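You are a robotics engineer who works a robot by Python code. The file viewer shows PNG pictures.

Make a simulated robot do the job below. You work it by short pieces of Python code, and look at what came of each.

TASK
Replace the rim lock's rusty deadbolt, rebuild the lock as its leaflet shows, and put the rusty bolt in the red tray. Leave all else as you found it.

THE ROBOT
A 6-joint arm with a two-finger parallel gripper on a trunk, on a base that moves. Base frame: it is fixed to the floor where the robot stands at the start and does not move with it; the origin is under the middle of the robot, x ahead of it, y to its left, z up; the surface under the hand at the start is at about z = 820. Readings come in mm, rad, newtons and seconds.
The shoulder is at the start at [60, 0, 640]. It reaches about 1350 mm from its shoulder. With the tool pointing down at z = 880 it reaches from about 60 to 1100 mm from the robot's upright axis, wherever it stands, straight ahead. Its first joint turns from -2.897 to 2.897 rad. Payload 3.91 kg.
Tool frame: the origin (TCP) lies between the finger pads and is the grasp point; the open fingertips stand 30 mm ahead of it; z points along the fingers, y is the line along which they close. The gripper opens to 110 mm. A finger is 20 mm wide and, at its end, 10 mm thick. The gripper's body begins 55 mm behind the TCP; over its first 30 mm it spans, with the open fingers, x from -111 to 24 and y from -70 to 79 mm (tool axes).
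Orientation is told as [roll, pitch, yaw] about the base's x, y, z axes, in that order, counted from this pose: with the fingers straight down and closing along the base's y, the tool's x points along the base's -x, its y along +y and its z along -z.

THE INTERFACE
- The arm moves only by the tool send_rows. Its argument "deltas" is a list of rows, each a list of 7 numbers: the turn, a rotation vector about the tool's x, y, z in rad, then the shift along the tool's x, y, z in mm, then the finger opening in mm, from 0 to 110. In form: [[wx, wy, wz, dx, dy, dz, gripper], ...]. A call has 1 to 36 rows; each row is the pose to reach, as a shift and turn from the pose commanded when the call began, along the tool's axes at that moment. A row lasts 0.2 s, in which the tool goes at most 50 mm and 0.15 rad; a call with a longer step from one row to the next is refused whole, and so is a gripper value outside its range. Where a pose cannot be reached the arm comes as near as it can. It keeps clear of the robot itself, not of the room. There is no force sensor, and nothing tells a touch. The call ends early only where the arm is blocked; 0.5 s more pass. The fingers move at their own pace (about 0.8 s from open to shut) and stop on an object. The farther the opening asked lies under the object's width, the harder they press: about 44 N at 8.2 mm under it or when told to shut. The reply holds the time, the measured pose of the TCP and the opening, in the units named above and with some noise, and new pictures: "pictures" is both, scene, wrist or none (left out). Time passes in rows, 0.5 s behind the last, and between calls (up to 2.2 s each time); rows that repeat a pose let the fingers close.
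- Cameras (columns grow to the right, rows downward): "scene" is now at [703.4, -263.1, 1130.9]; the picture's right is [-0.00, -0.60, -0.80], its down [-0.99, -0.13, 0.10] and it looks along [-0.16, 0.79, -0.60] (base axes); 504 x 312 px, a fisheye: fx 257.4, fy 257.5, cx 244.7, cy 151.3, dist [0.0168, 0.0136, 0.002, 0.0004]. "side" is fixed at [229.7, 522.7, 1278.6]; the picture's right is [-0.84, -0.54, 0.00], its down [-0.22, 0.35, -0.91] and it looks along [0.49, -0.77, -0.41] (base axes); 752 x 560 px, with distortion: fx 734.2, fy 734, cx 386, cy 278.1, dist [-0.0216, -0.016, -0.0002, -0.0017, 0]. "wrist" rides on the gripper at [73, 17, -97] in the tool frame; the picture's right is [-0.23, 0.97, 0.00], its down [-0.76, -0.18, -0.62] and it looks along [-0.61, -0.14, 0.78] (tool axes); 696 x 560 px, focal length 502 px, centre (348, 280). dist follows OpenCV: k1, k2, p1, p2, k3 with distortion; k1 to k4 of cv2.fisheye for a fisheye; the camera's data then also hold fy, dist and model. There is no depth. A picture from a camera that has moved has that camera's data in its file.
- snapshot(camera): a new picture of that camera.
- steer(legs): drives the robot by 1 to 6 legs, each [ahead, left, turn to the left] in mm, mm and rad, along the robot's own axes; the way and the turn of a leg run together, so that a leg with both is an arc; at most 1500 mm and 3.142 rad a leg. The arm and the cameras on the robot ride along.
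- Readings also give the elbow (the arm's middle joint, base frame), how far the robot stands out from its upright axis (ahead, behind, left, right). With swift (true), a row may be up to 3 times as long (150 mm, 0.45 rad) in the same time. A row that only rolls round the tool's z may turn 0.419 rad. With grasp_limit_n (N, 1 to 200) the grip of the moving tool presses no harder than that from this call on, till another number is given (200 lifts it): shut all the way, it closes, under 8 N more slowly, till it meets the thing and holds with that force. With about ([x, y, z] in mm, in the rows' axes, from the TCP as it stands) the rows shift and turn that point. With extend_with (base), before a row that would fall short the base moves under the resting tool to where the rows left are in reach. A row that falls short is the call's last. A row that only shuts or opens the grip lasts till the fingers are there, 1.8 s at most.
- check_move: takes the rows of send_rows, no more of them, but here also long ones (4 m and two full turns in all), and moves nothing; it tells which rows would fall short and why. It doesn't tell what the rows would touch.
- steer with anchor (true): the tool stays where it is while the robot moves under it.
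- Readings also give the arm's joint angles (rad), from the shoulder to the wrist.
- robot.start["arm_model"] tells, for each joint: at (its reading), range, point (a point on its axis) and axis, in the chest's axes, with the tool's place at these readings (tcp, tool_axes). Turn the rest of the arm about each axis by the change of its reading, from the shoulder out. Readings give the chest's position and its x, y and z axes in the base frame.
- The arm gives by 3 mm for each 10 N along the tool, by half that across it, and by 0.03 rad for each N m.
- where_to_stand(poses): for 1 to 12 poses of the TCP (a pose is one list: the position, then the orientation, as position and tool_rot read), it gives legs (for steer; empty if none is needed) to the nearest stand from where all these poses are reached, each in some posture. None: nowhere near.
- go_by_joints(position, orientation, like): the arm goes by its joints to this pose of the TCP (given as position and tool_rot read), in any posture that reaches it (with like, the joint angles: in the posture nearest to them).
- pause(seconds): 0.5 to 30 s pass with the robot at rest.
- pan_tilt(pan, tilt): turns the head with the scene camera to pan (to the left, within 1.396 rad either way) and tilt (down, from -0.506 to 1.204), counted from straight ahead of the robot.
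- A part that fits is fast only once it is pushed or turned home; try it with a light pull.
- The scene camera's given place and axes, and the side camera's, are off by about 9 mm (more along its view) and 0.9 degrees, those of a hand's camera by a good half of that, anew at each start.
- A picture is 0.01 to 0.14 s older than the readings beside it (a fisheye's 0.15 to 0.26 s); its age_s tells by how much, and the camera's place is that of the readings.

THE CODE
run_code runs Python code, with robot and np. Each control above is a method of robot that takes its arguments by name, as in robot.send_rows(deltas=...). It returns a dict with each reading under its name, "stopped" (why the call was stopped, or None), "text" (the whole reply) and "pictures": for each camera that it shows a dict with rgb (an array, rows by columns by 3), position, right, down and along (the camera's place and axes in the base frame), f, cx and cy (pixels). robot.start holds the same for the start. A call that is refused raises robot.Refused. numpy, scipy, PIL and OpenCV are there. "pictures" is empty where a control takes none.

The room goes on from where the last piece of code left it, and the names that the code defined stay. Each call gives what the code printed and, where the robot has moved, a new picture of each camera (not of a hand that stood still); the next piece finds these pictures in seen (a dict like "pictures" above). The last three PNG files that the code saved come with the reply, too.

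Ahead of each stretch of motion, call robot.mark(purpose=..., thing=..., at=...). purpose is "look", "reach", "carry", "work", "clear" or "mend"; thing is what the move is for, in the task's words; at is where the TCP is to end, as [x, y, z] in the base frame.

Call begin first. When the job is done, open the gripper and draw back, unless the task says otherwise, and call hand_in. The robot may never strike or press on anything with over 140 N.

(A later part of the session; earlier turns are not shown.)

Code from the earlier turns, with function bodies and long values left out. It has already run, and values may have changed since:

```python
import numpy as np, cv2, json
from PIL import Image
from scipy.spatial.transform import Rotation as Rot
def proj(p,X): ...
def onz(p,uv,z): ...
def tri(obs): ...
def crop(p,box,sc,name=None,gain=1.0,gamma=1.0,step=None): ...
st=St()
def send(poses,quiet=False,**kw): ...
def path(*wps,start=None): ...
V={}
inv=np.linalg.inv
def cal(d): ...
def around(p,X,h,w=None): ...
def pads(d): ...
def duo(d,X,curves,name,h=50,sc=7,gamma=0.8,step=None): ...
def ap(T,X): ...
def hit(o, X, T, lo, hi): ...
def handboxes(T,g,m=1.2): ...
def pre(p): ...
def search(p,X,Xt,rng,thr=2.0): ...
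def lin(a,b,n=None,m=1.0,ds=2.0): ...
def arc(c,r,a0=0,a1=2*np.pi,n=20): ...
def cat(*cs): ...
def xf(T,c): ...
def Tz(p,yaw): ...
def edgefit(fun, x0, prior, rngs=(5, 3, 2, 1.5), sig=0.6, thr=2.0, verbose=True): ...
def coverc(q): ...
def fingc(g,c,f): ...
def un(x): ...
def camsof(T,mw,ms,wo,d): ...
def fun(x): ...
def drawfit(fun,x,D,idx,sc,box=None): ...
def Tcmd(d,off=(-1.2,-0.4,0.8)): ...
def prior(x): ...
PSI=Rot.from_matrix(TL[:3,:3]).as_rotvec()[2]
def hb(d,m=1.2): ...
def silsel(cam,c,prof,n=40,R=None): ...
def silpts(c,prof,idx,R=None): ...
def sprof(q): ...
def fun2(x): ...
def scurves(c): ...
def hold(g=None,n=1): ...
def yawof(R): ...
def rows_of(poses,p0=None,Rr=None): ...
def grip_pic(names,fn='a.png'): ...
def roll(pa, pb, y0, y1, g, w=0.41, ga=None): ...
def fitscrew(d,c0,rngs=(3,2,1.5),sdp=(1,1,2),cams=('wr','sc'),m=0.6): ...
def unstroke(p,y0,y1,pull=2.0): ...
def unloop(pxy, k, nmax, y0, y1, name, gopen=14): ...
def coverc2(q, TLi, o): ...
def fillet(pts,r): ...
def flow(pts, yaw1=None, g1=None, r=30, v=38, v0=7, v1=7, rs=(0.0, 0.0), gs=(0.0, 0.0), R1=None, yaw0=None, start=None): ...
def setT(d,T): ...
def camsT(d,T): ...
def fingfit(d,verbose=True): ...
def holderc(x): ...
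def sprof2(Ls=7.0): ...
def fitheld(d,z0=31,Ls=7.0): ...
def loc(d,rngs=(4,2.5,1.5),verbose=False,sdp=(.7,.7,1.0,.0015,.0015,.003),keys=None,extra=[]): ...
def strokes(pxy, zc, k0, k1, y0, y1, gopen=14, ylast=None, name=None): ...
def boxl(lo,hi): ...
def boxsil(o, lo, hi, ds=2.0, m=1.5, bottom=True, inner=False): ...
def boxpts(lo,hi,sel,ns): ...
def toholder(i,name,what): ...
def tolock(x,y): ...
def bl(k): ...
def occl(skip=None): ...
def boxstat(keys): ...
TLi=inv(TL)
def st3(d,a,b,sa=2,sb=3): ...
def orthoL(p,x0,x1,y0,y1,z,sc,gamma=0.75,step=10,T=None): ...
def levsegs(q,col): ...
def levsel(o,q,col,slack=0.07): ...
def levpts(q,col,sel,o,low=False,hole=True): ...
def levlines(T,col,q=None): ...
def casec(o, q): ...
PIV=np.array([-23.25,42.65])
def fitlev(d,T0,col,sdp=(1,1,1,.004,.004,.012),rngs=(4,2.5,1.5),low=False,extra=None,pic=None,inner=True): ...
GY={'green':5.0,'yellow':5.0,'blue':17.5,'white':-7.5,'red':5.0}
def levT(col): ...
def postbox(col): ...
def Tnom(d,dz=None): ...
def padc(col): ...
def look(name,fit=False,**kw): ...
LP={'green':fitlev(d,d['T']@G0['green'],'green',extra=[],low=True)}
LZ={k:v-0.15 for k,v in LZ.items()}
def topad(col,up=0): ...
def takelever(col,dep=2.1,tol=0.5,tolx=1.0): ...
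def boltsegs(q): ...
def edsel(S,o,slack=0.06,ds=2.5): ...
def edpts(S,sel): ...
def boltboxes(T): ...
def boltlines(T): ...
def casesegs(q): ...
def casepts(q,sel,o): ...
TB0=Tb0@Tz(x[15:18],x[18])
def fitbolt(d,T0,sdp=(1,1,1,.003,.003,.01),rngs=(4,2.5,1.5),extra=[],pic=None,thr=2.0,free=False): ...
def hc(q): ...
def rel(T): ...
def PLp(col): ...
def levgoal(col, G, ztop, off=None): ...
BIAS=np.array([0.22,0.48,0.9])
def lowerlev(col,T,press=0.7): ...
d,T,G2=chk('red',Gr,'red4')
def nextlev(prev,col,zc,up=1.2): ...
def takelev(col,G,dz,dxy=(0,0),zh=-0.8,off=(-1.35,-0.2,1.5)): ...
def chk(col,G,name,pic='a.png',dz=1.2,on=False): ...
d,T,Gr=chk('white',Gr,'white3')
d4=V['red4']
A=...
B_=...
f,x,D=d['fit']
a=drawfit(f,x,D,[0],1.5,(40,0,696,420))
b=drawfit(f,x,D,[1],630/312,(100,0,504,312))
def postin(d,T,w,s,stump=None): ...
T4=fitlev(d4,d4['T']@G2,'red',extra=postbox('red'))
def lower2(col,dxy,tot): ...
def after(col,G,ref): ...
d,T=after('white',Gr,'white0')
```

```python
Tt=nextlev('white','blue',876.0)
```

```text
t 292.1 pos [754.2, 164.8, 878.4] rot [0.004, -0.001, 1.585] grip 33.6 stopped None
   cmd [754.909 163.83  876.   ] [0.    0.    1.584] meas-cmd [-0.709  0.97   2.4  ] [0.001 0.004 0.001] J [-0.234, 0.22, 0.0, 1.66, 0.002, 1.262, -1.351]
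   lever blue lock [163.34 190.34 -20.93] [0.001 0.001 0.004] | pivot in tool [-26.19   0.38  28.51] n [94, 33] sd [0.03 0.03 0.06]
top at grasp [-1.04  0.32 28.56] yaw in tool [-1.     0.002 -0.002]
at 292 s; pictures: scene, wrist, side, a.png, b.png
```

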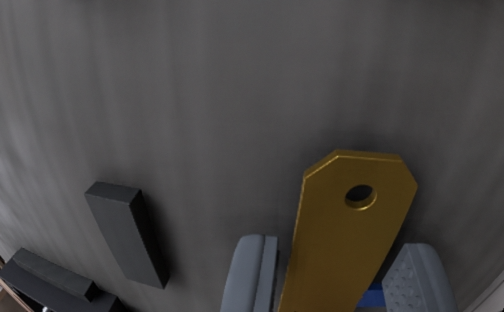

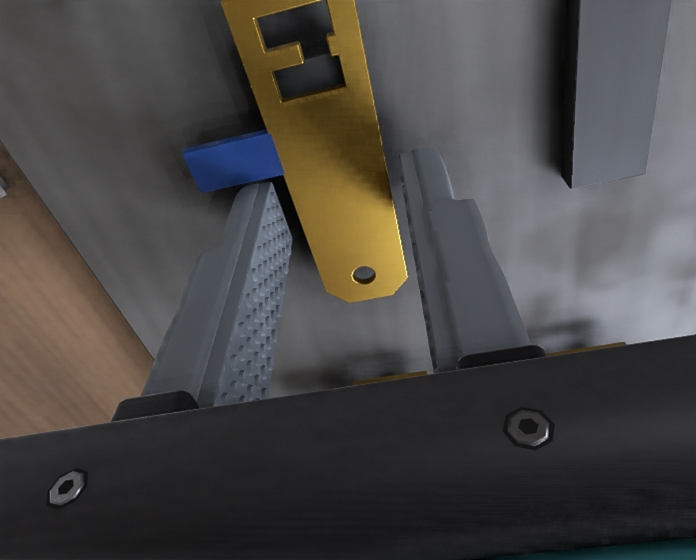

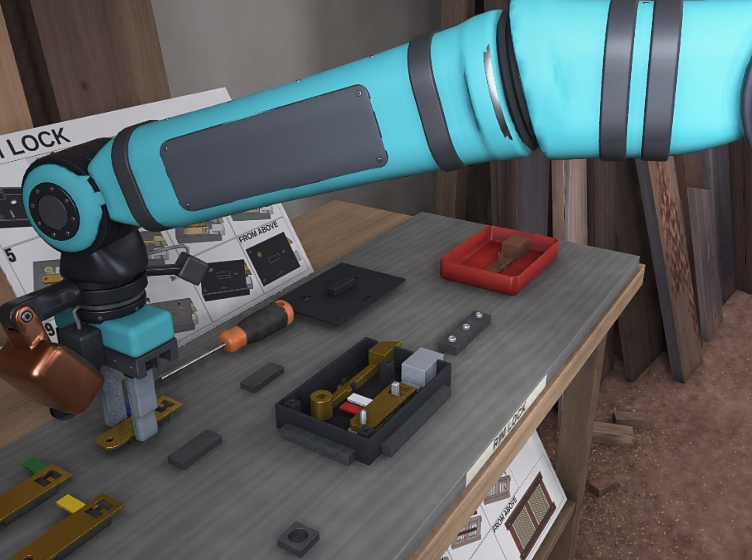

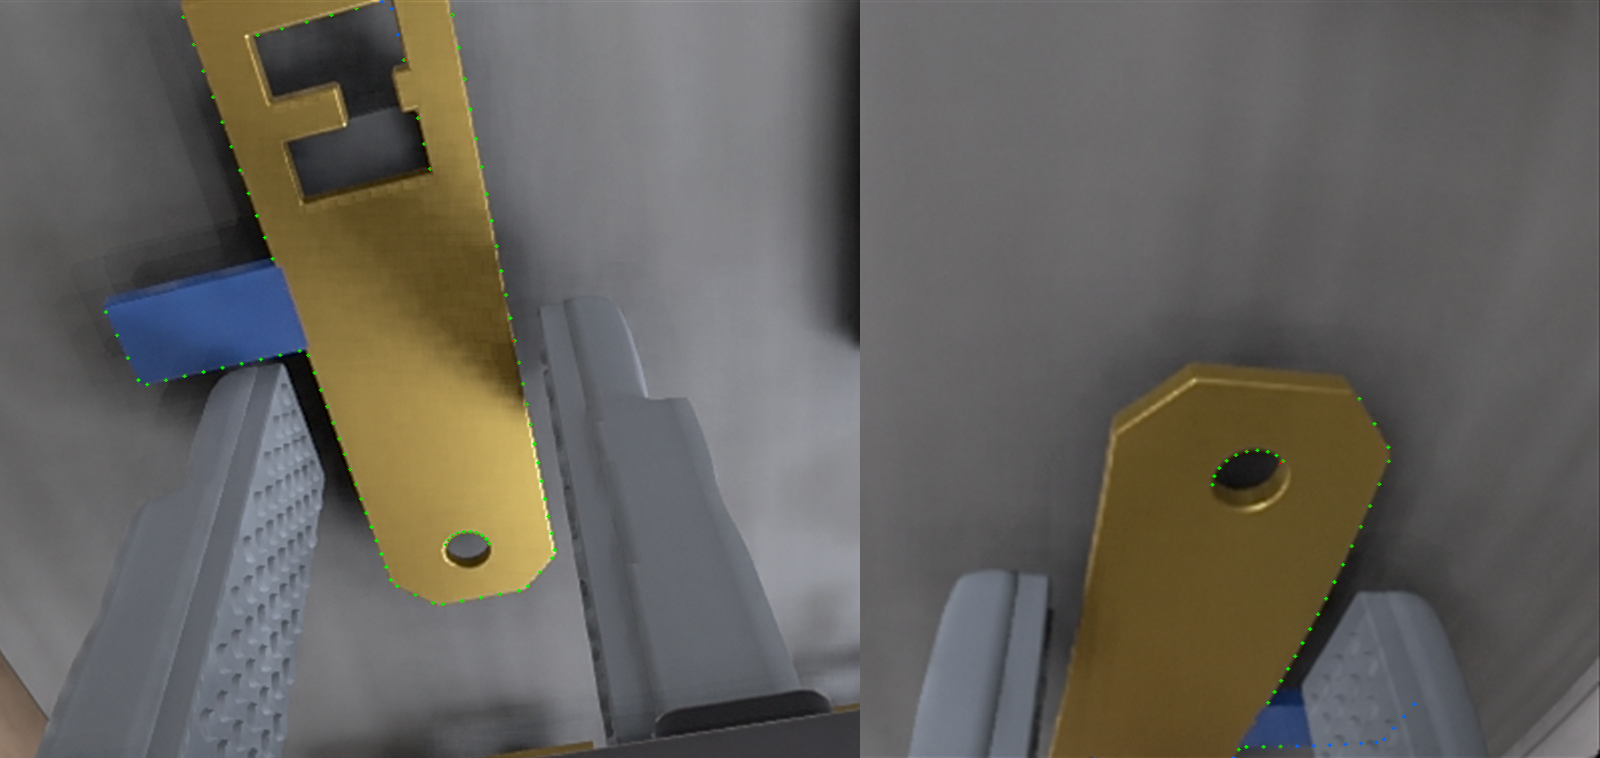

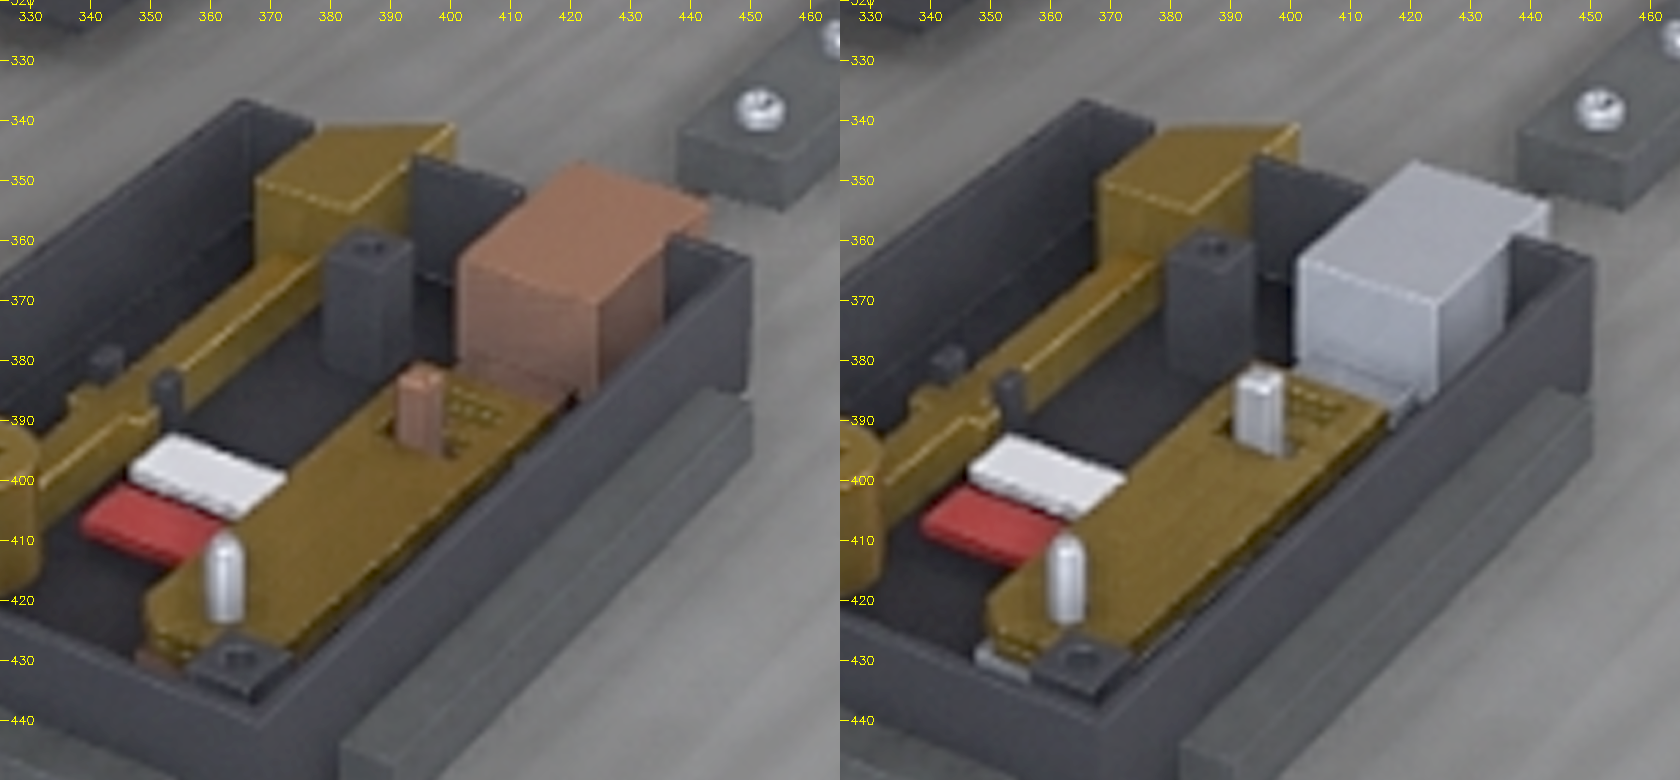

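```python
def chk(col,G,name,pic='a.png'):
    d=look(name); T=fitlev(d,d['T']@G,col,extra=[]); G=inv(d['T'])@T
    lb=[(T,(-13.5,-80.5,-3),(13.5,13.5,0)),(T,(0,-60,-3),(38,-4,0))]; best=None
    for dy in (-1,0,1):
        T0=Tnom(d); T0[:3,3]+=[0.6,dy,1.2]; setT(d,T0)
        loc(d,keys=['case','fence'],extra=lb+boltboxes(TB0),sdp=(1,1,1.5,.002,.002,.003)); n=sum(int(e[2].sum()) for e in d['fit'][2])
        if best is None or n>best[0]: best=(n,d['T'].copy())
    setT(d,best[1]); T=fitlev(d,d['T']@G,col,extra=[],pic=pic); G=inv(d['T'])@T; Tl=TLi@T
    print('   pivot err',(Tl[:3,3]-np.r_[PIV,LZ[col]]-BIAS).round(2),'window',(ap(Tl,[0,-60.2,0])[0]-BIAS).round(2),'top at grasp',ap(G,[0,GY[col]-PIV[1],0])[0].round(2))
    u=proj(d['wr'],ap(T,[0,-60,-2]))[0].astype(int); v=proj(d['sc'],ap(T,[0,0,-1]))[0].astype(int); w=proj(d['wr'],ap(T,[0,0,-1]))[0].astype(int)
    A=[crop(d['wrist'],(u[0]-30,u[1]-30,u[0]+30,u[1]+30),9,gamma=0.6,step=10),crop(d['wrist'],(w[0]-15,w[1]-15,w[0]+15,w[1]+15),18,gamma=0.9,step=5),crop(d['scene'],(v[0]-30,v[1]-30,v[0]+30,v[1]+30),9,gamma=0.5,step=10)]
    for k,(c,X,b,s) in enumerate([(d['wr'],[0,-60.2,-4.4],u-30,9),(d['wr'],[0,0,-3.5],w-15,18),(d['sc'],[0,0,-3.5],v-30,9)]):
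        q=(proj(c,ap(T,X))[0]-b)*s; cv2.drawMarker(A[k],(int(q[0]),int(q[1])),(0,255,0),cv2.MARKER_CROSS,15,1); print('   expect',(q/s+b).round(1),end='')
    Image.fromarray(np.hstack(A)).save('b.png')
    return d,T,G
Gr=takelev('blue',Tt,-0.75,(-0.3,0.8),zh=-0.8,off=(-1.2,-0.8,1.4))
d,T,Gr=chk('blue',Gr,'blue3')
```

```text
grip 25.8
t 296.0 pos [568.5, 15.6, 896.3] rot [0.004, -0.002, 1.584] grip 25.8 stopped None
   cmd [569.115  14.942 894.881] [0.    0.    1.581] meas-cmd [-0.615  0.658  1.419] [0.002 0.004 0.003] J [-0.03, -0.122, 0.0, 2.018, 0.002, 1.248, -1.555]
   lever blue lock [-23.4   42.9   -0.94] [-0.     0.001 -0.004] | pivot in tool [-25.75  -0.09  27.4 ] n [68, 20] sd [0.05 0.04 0.06]
   loc [568.963  13.581 896.655] [0.006 0.003 1.581] true-cmd [-0.152 -1.361  1.774] n [44, 76] sd [0.06 0.08 0.08]
   loc [569.136  14.003 896.929] [ 0.009 -0.001  1.581] true-cmd [ 0.021 -0.94   2.048] n [53, 68] sd [0.07 0.08 0.07]
   loc [568.864  15.772 896.496] [0.005 0.004 1.581] true-cmd [-0.251  0.83   1.615] n [50, 107] sd [0.05 0.09 0.08]
   lever blue lock [-22.31  44.23  -0.29] [-0.005  0.006 -0.003] | pivot in tool [-25.75  -0.08  27.38] n [68, 20] sd [0.05 0.04 0.06]
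   pivot err [ 0.72  1.1  13.56] window [-22.72 -16.45  -0.91] top at grasp [-0.6  -0.   27.37]
   expect [308.8  73.9]   expect [361.6 269. ]   expect [359.6 192.5]
at 296 s; pictures: scene, wrist, side, a.png, b.png
```

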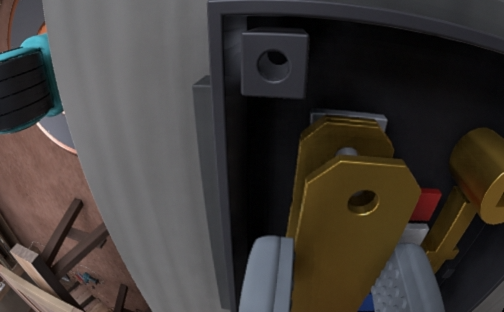

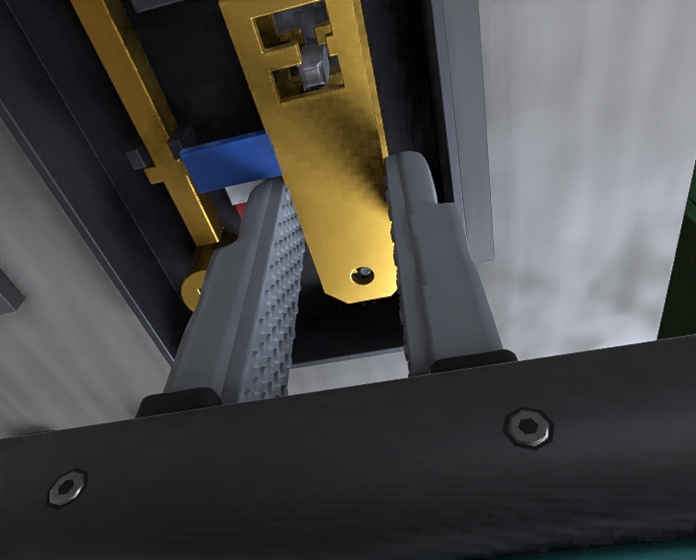

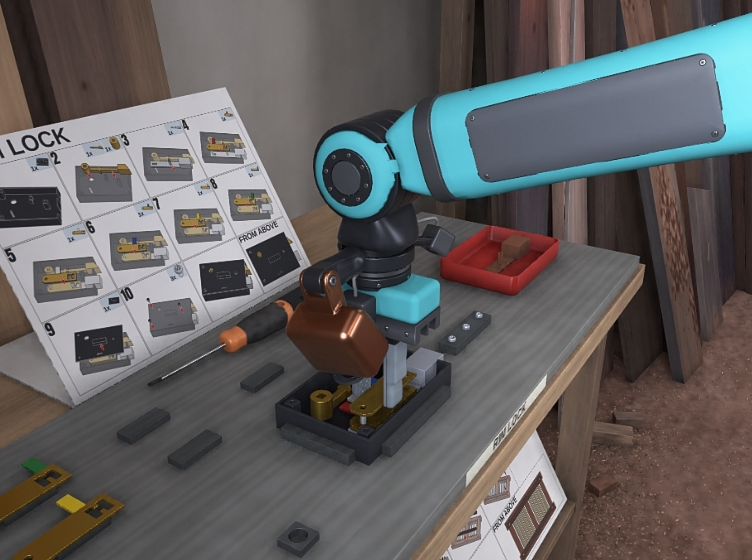

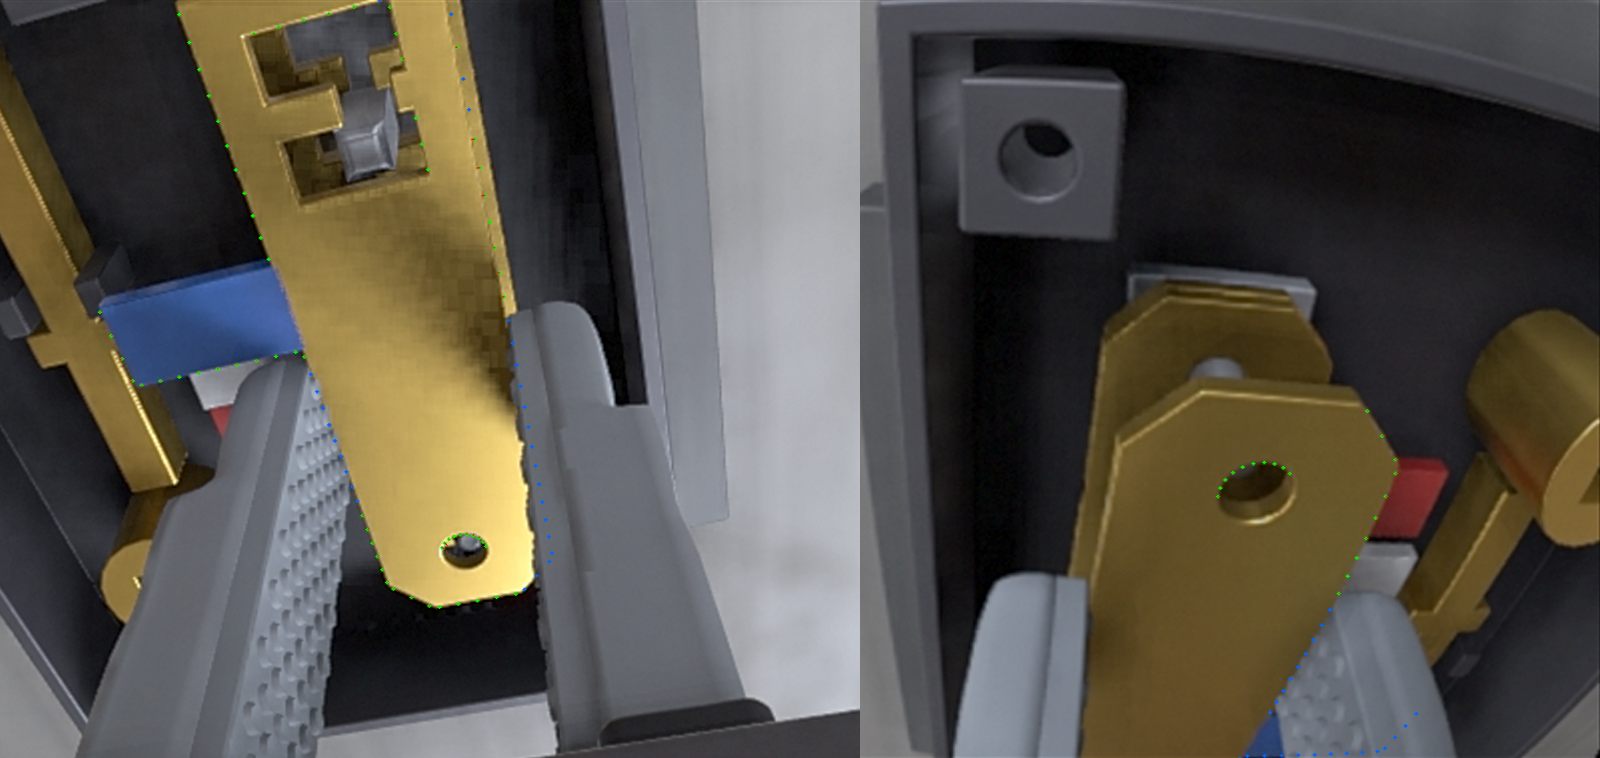

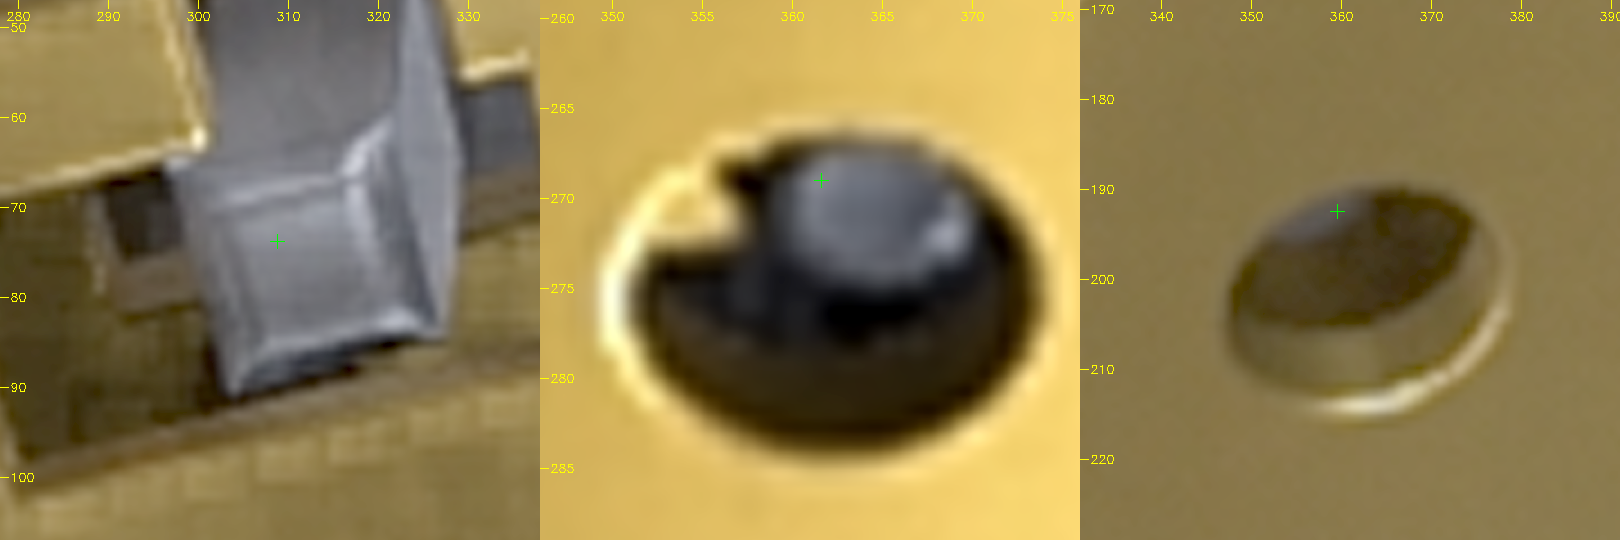

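```python
postin(d,T,(364.2,270.6),(355,190.3),(312,76.6))
print(Gr)
fingfit(d)
T=fitlev(d,d['T']@Gr,'blue',extra=[]); 
postin(d,T,(364.2,270.6),(355,190.3),(312,76.6))
lb=[(T,(-13.5,-80.5,-3),(13.5,13.5,0)),(T,(0,-60,-3),(38,-4,0))]
for dy in (-1,0,1):
    T0=Tnom(d); T0[:3,3]+=[0.6,dy,1.2]; setT(d,T0)
    loc(d,keys=['case','fence'],extra=lb+boltboxes(TB0),sdp=(1,1,1.5,.002,.002,.003))
f,x,D=d['fit']; a=drawfit(f,x,D,[0],1.5,(40,0,696,420)); b=drawfit(f,x,D,[1],630/312,(100,0,504,312)); Image.fromarray(np.hstack([a[:628],b[:628]])).save('a.png')
```

```text
post tip in lever [-0.97  0.6  -3.4 ] per cam [array([-0.67,  0.71]), array([-1.29,  0.62])]
stump [ -0.59 -59.44  -4.3 ]
[[  0.003  -1.     -0.    -25.755]
 [ -1.     -0.003  -0.001  -0.083]
 [  0.001   0.     -1.     27.381]
 [  0.      0.      0.      1.   ]]
   scene offset (world) [-0.582  2.558 -0.008] n 18
   lever blue lock [-22.36  44.45  -0.76] [-0.     0.005  0.001] | pivot in tool [-25.98  -0.03  27.85] n [67, 6] sd [0.07 0.06 0.1 ]
post tip in lever [-1.72  0.47 -3.43] per cam [array([-0.55,  0.86]), array([-2.95,  0.52])]
stump [ -0.66 -59.46  -4.33]
   loc [568.393  13.078 896.375] [-0.002  0.005  1.585] true-cmd [-0.722 -1.864  1.494] n [51, 57] sd [0.05 0.09 0.09]
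   loc [568.354  15.23  896.411] [-0.002  0.003  1.584] true-cmd [-0.761  0.287  1.53 ] n [45, 69] sd [0.05 0.09 0.08]
   loc [568.324  15.719 896.383] [-0.003  0.     1.585] true-cmd [-0.791  0.776  1.502] n [40, 81] sd [0.05 0.1  0.1 ]
at 296 s; pictures: a.png
```

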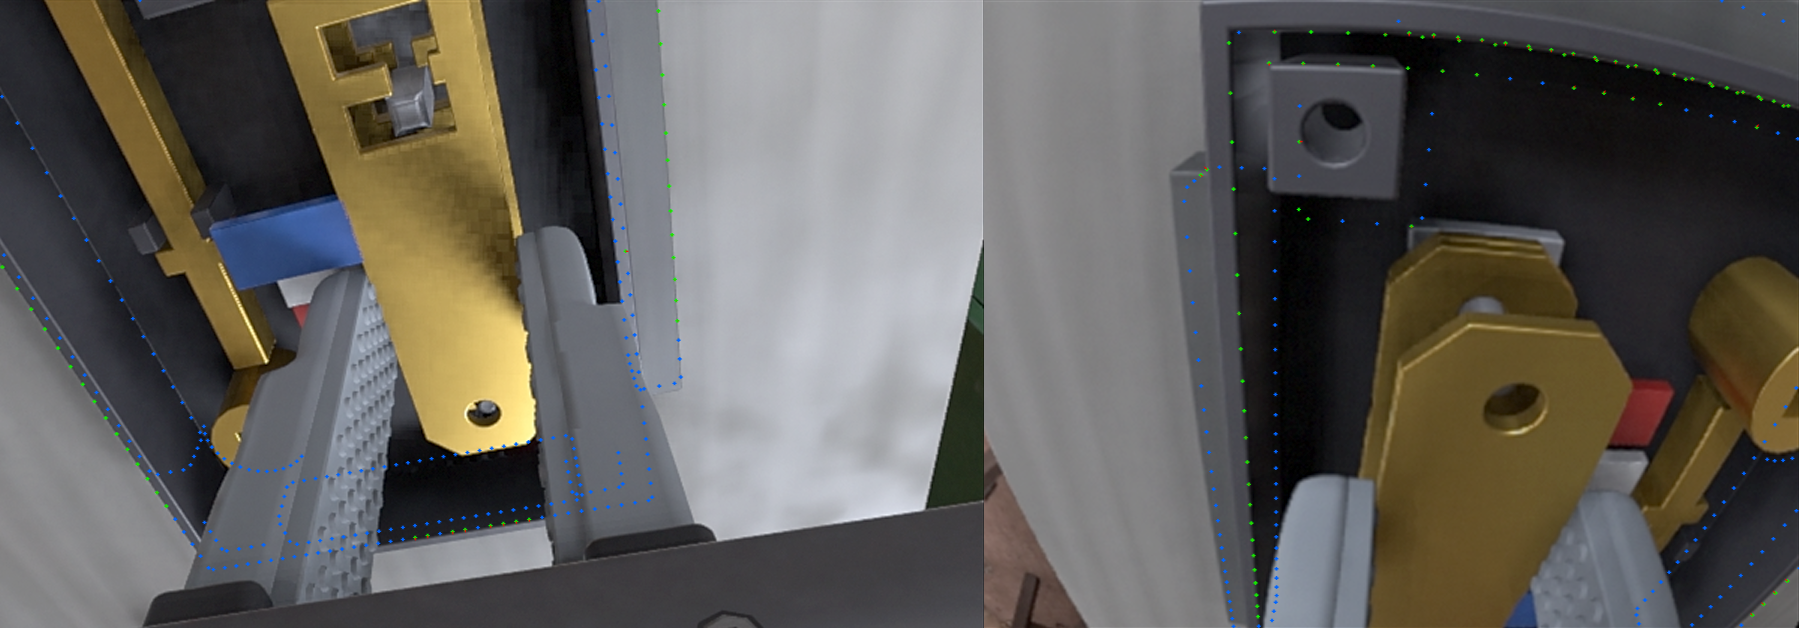

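```python
d['so']=Tnom(d)[:3,:3].T@np.array([1.32,2.06,0])
lower2('blue',(-0.8,0.9),13.6)
d,T=after('blue',Gr,'blue0')
```

```text
t 297.8 pos [567.0, 16.2, 884.6] rot [0.004, 0.002, 1.583] grip 25.8 stopped None
   cmd [568.315  15.842 881.281] [0.    0.    1.581] meas-cmd [-1.315  0.358  3.319] [-0.002  0.004  0.002] J [-0.033, -0.119, 0.0, 2.039, -0.002, 1.223, -1.55]
   lever blue lock [-24.27  43.83 -14.57] [-0.003  0.003 -0.004] | pivot in tool [-25.77  -0.01  27.43] n [65, 19] sd [0.06 0.04 0.07]
in tool before [-25.75  -0.08  27.38]
at 298 s; pictures: scene, wrist, side, a.png, b.png, c.png
```

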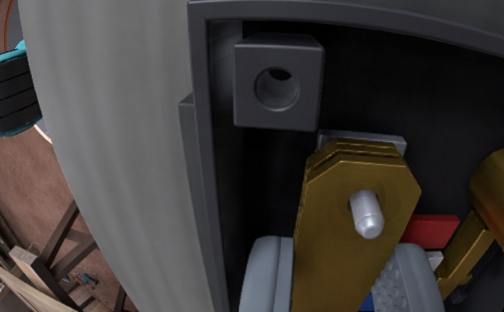

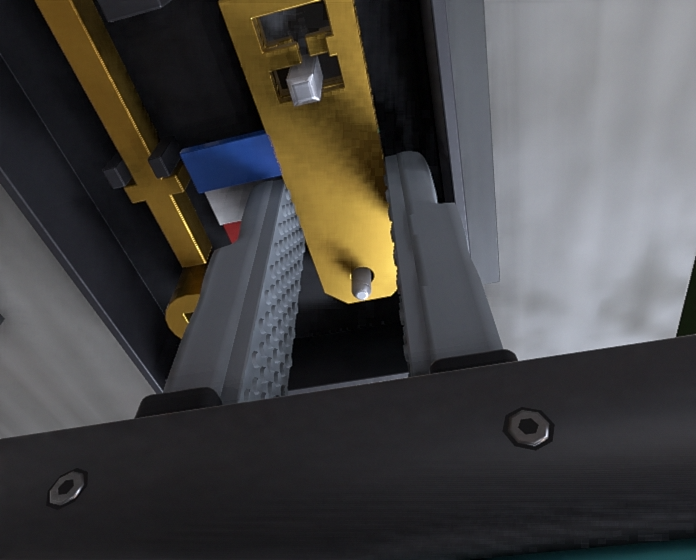

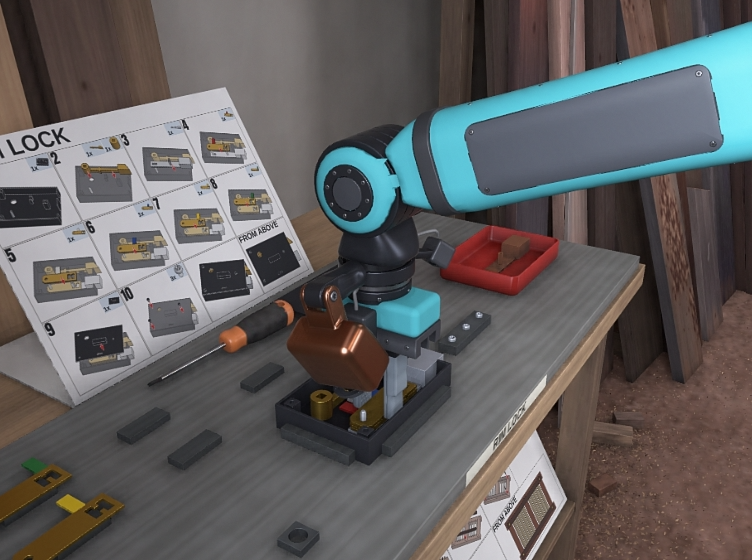

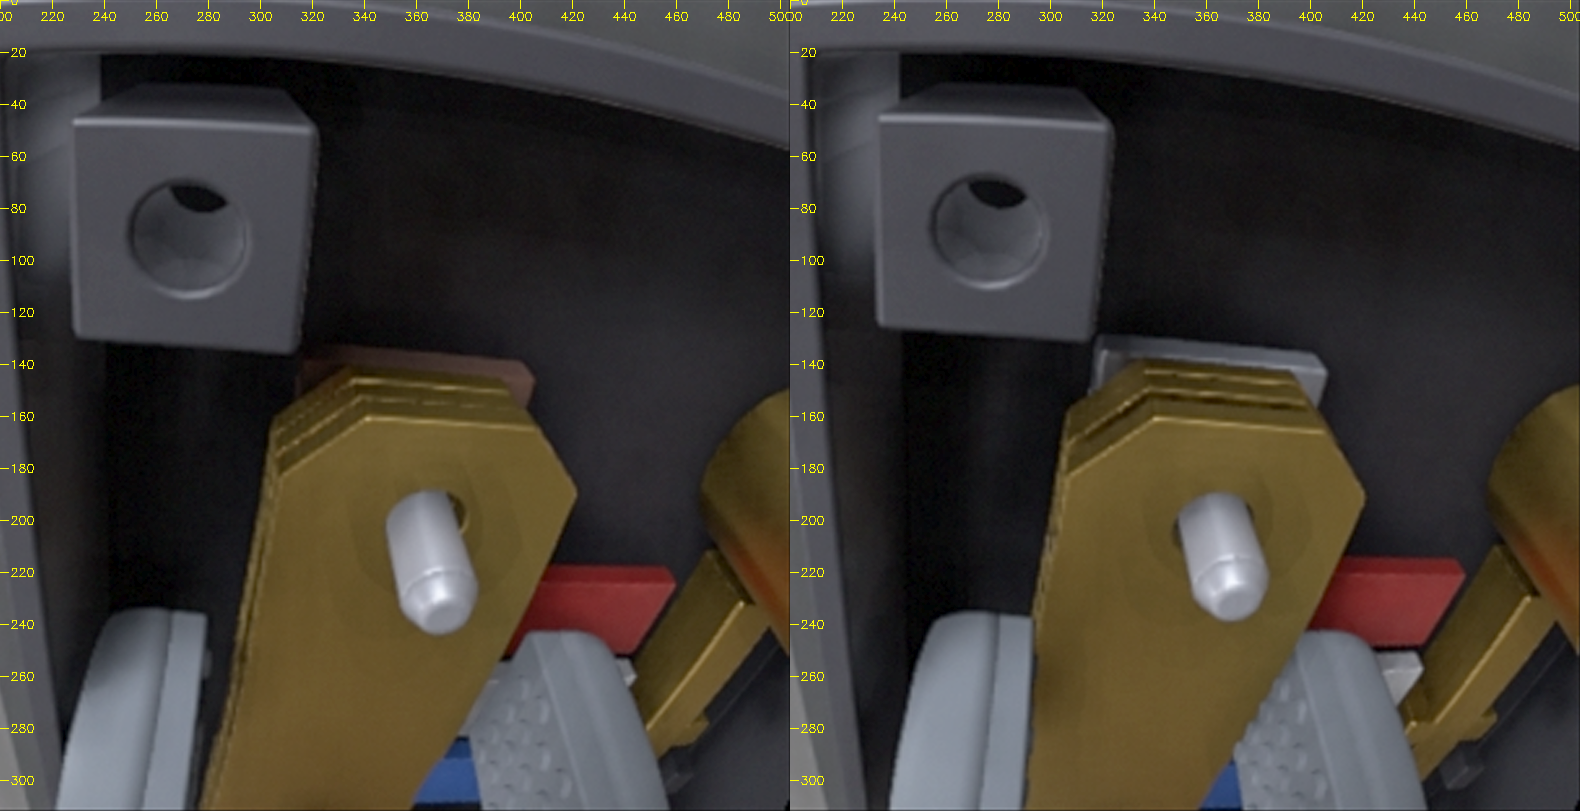

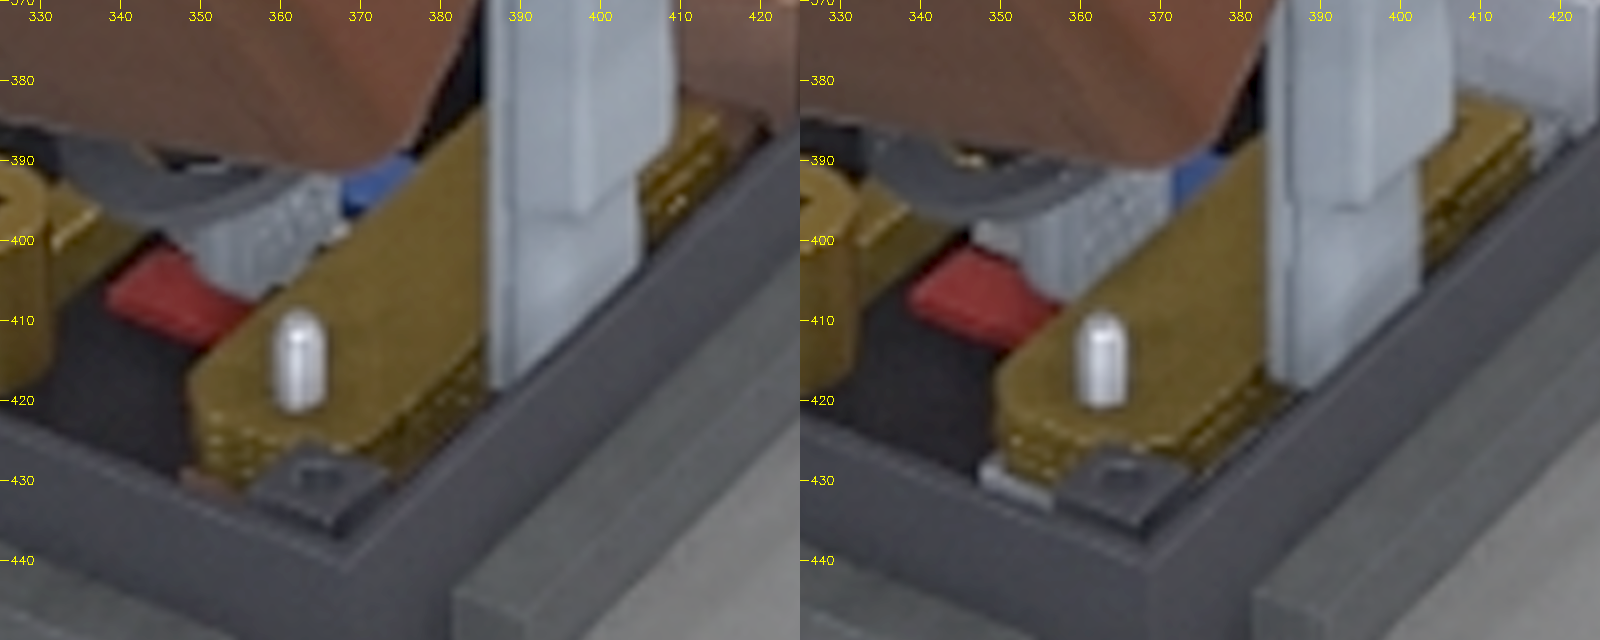

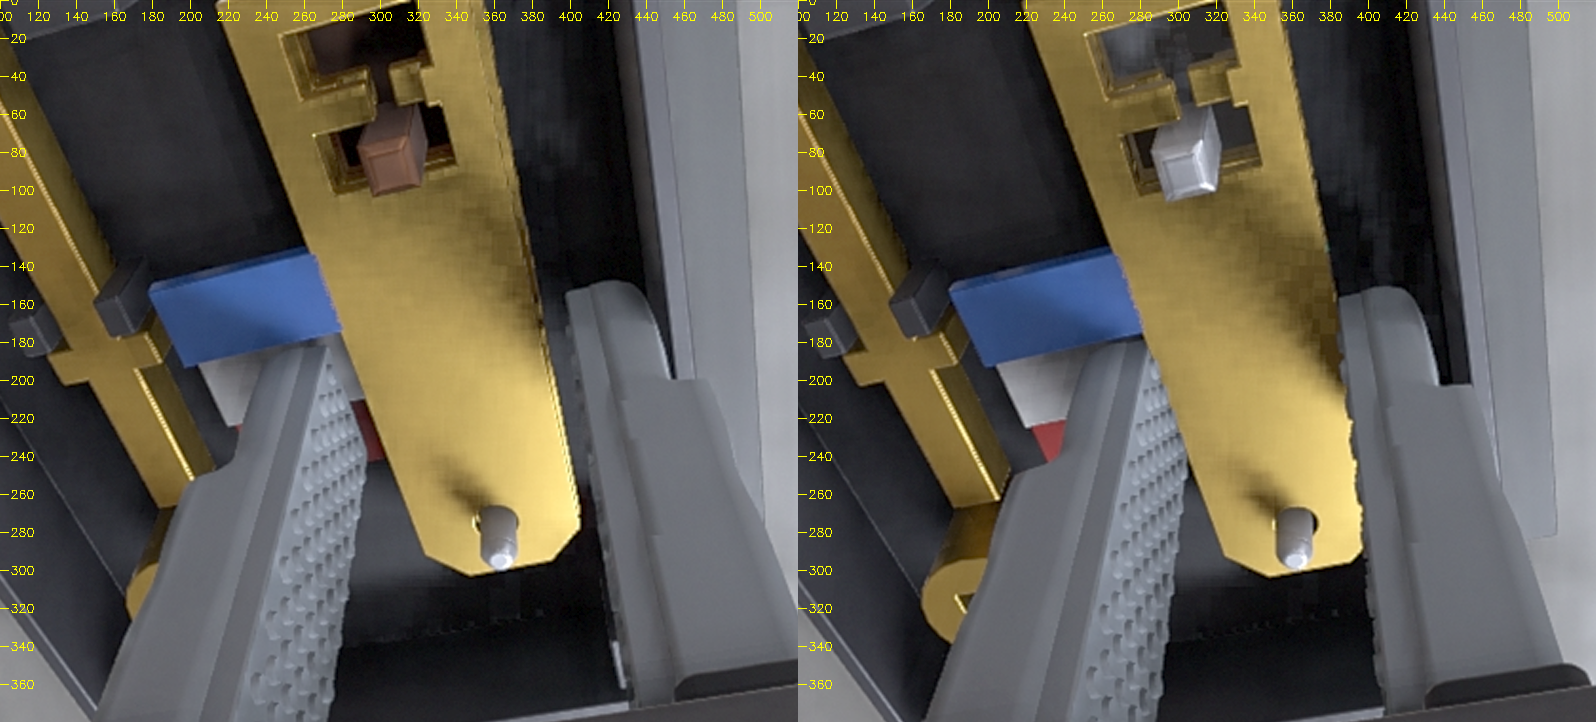

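```python
def nextlev(prev,col,zc,up=1.5):
    robot.mark(purpose='clear',thing=prev+' lever',at=list(st.p+[0,0,35]))
    p0=st.p+[0,0,up]
    send([(p0,st.R,st.g),(p0,st.R,32.5)],quiet=True)
    Tl=LP[col]; yw=PSI+np.pi/2+Rot.from_matrix((TLi@Tl)[:3,:3]).as_rotvec()[2]+0.002
    pr=np.r_[PLp(col)[:2],zc]
    robot.mark(purpose='reach',thing=col+' lever',at=list(pr))
    zt=920
    ps=flow([np.r_[p0[:2],zt],np.r_[pr[:2],zt-8],pr],yaw1=yw,g1=34,r=20,v1=4,rs=(30,20),gs=(40,20))
    send(ps+ps[-1:])
    d=look(col+'2'); T=fitlev(d,LP[col],col,extra=[],pic='a.png'); Tt=inv(d['T'])@T; print('top at grasp',ap(Tt,[0,GY[col]-PIV[1],0])[0].round(2),'yaw in tool',Tt[:3,:3]@[0,1,0])
    A=[crop(V[n]['side'],(325,320,465,450),5.5,gamma=0.7,step=10) for n in [{'red':'whitepad','white':'bluepad','blue':'yellowpad','yellow':'greenpad'}[prev],col+'2']]
    Image.fromarray(np.hstack(A)).save('b.png')
    return Tt
Tt=nextlev('blue','yellow',876.5)
```

```text
t 302.1 pos [683.1, 284.1, 878.0] rot [0.002, 0.004, 1.583] grip 33.8 stopped None
   cmd [683.826 282.069 876.5  ] [0.    0.    1.586] meas-cmd [-0.726  2.031  1.5  ] [-0.004  0.002 -0.003] J [-0.429, 0.173, 0.0, 1.721, -0.002, 1.246, -1.152]
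   lever yellow lock [ 94.01 321.55 -20.16] [-0.     0.008  0.008] | pivot in tool [-38.44  -0.27  28.23] n [99, 46] sd [0.04 0.04 0.06]
top at grasp [-0.79 -0.45 28.26] yaw in tool [-1.     0.005 -0.001]
at 302 s; pictures: scene, wrist, side, a.png, b.png
```

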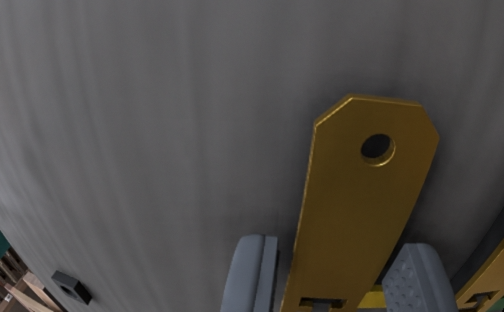

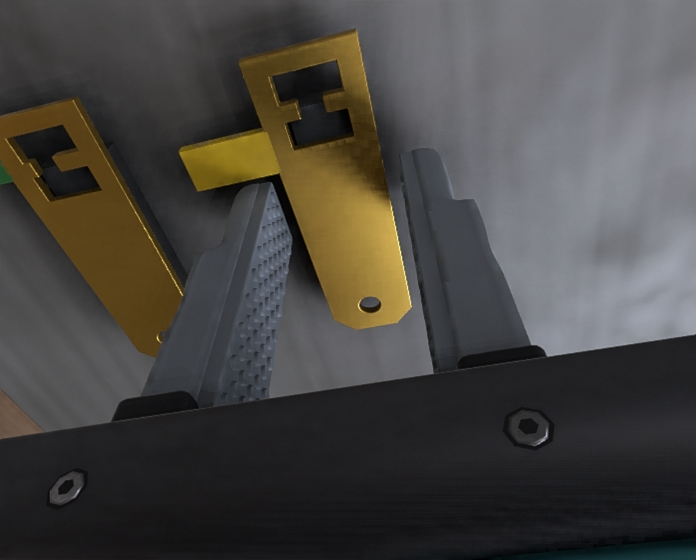

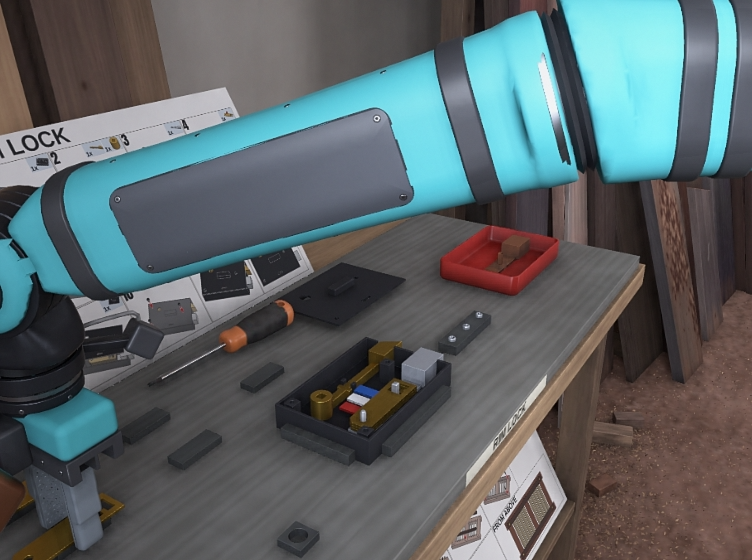

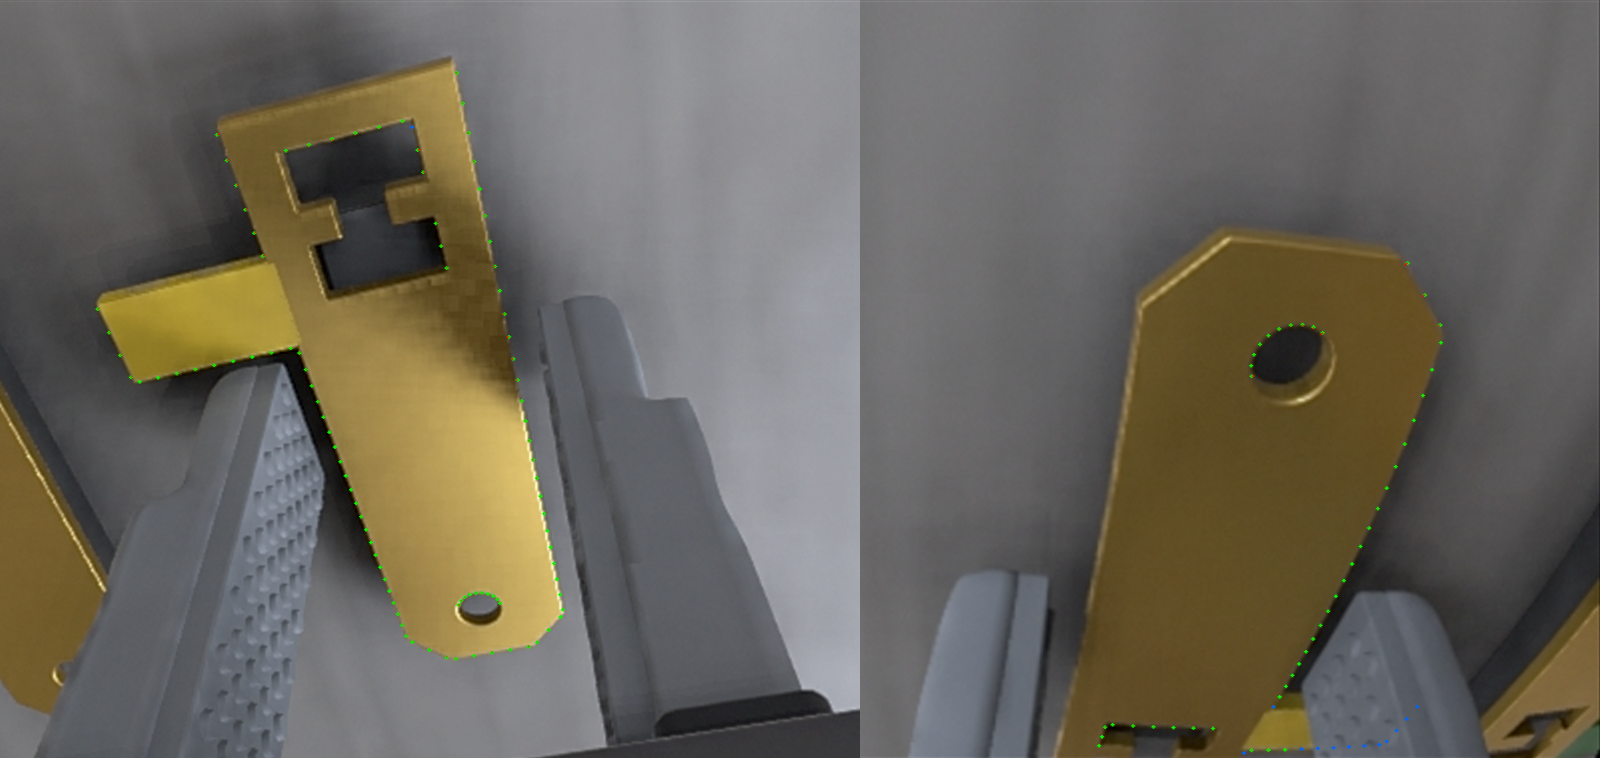

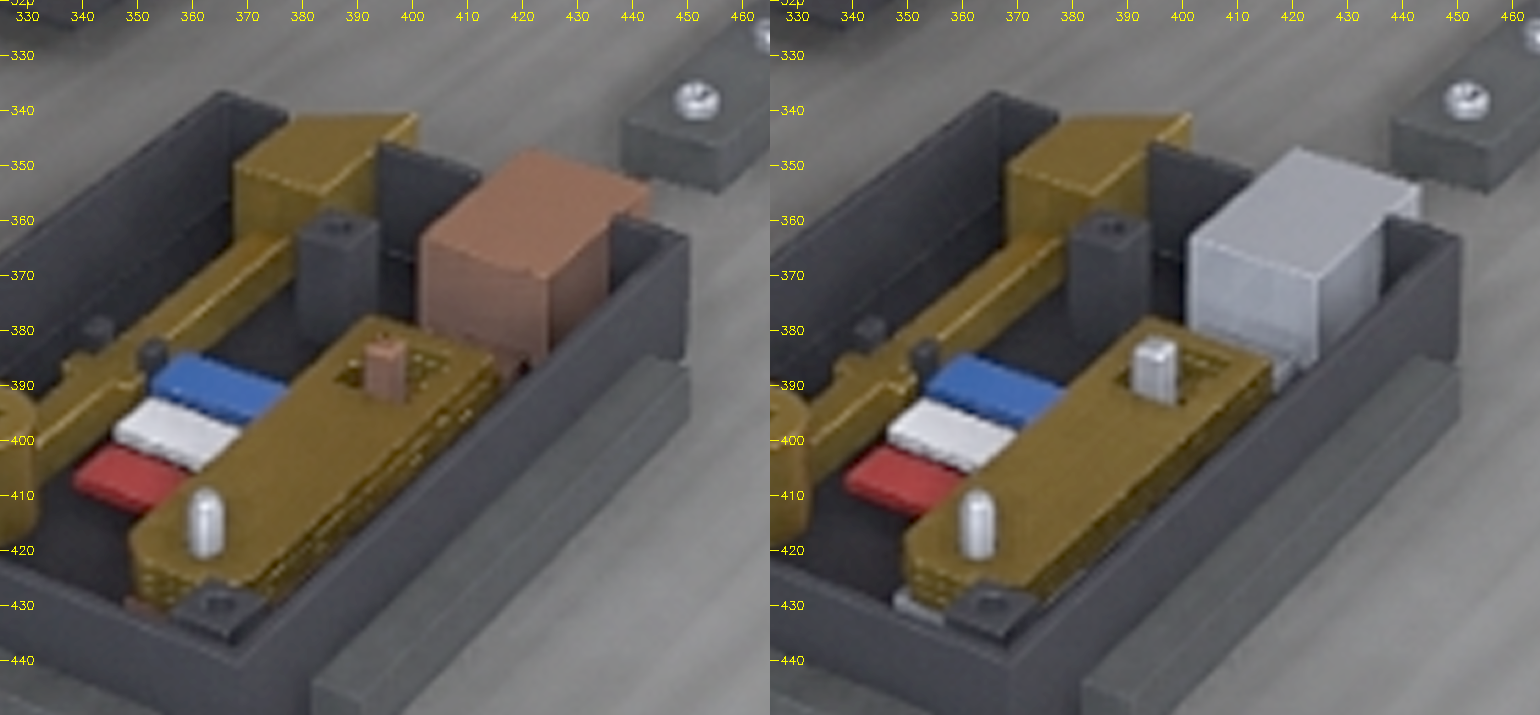

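```python
Tt[2,3]-=0.3
Gr=takelev('yellow',Tt,0,(0,0),zh=-0.8,off=(-0.8,-1.2,1.4))
d,T,Gr=chk('yellow',Gr,'yellow3')
```

```text
grip 25.8
t 306.1 pos [568.0, 3.7, 897.2] rot [0.002, 0.004, 1.583] grip 25.8 stopped None
   cmd [568.855   2.606 895.061] [0.    0.    1.579] meas-cmd [-0.855  1.094  2.139] [-0.004  0.002  0.004] J [-0.009, -0.124, 0.0, 2.018, -0.003, 1.248, -1.573]
   lever yellow lock [-23.47  43.41  -0.89] [ 0.     0.011 -0.014] | pivot in tool [-38.6   -0.29  27.51] n [68, 34] sd [0.05 0.03 0.07]
   loc [568.397   1.877 897.803] [0.006 0.005 1.58 ] true-cmd [-0.458 -0.729  2.742] n [40, 65] sd [0.07 0.07 0.07]
   loc [568.423   1.883 897.796] [0.007 0.005 1.58 ] true-cmd [-0.431 -0.724  2.735] n [43, 66] sd [0.07 0.07 0.07]
   loc [568.466   2.684 897.842] [0.007 0.004 1.58 ] true-cmd [-0.389  0.078  2.782] n [42, 61] sd [0.13 0.08 0.08]
   lever yellow lock [-22.71  43.18   0.8 ] [-0.004  0.019 -0.011] | pivot in tool [-38.6   -0.3   27.52] n [68, 34] sd [0.05 0.03 0.07]
   pivot err [ 0.32  0.05 11.55] window [-23.58 -17.5    0.14] top at grasp [-0.95  0.09 27.55]
   expect [323.8 124. ]   expect [369.5 299. ]   expect [374.  142.1]
at 306 s; pictures: scene, wrist, side, a.png, b.png
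```

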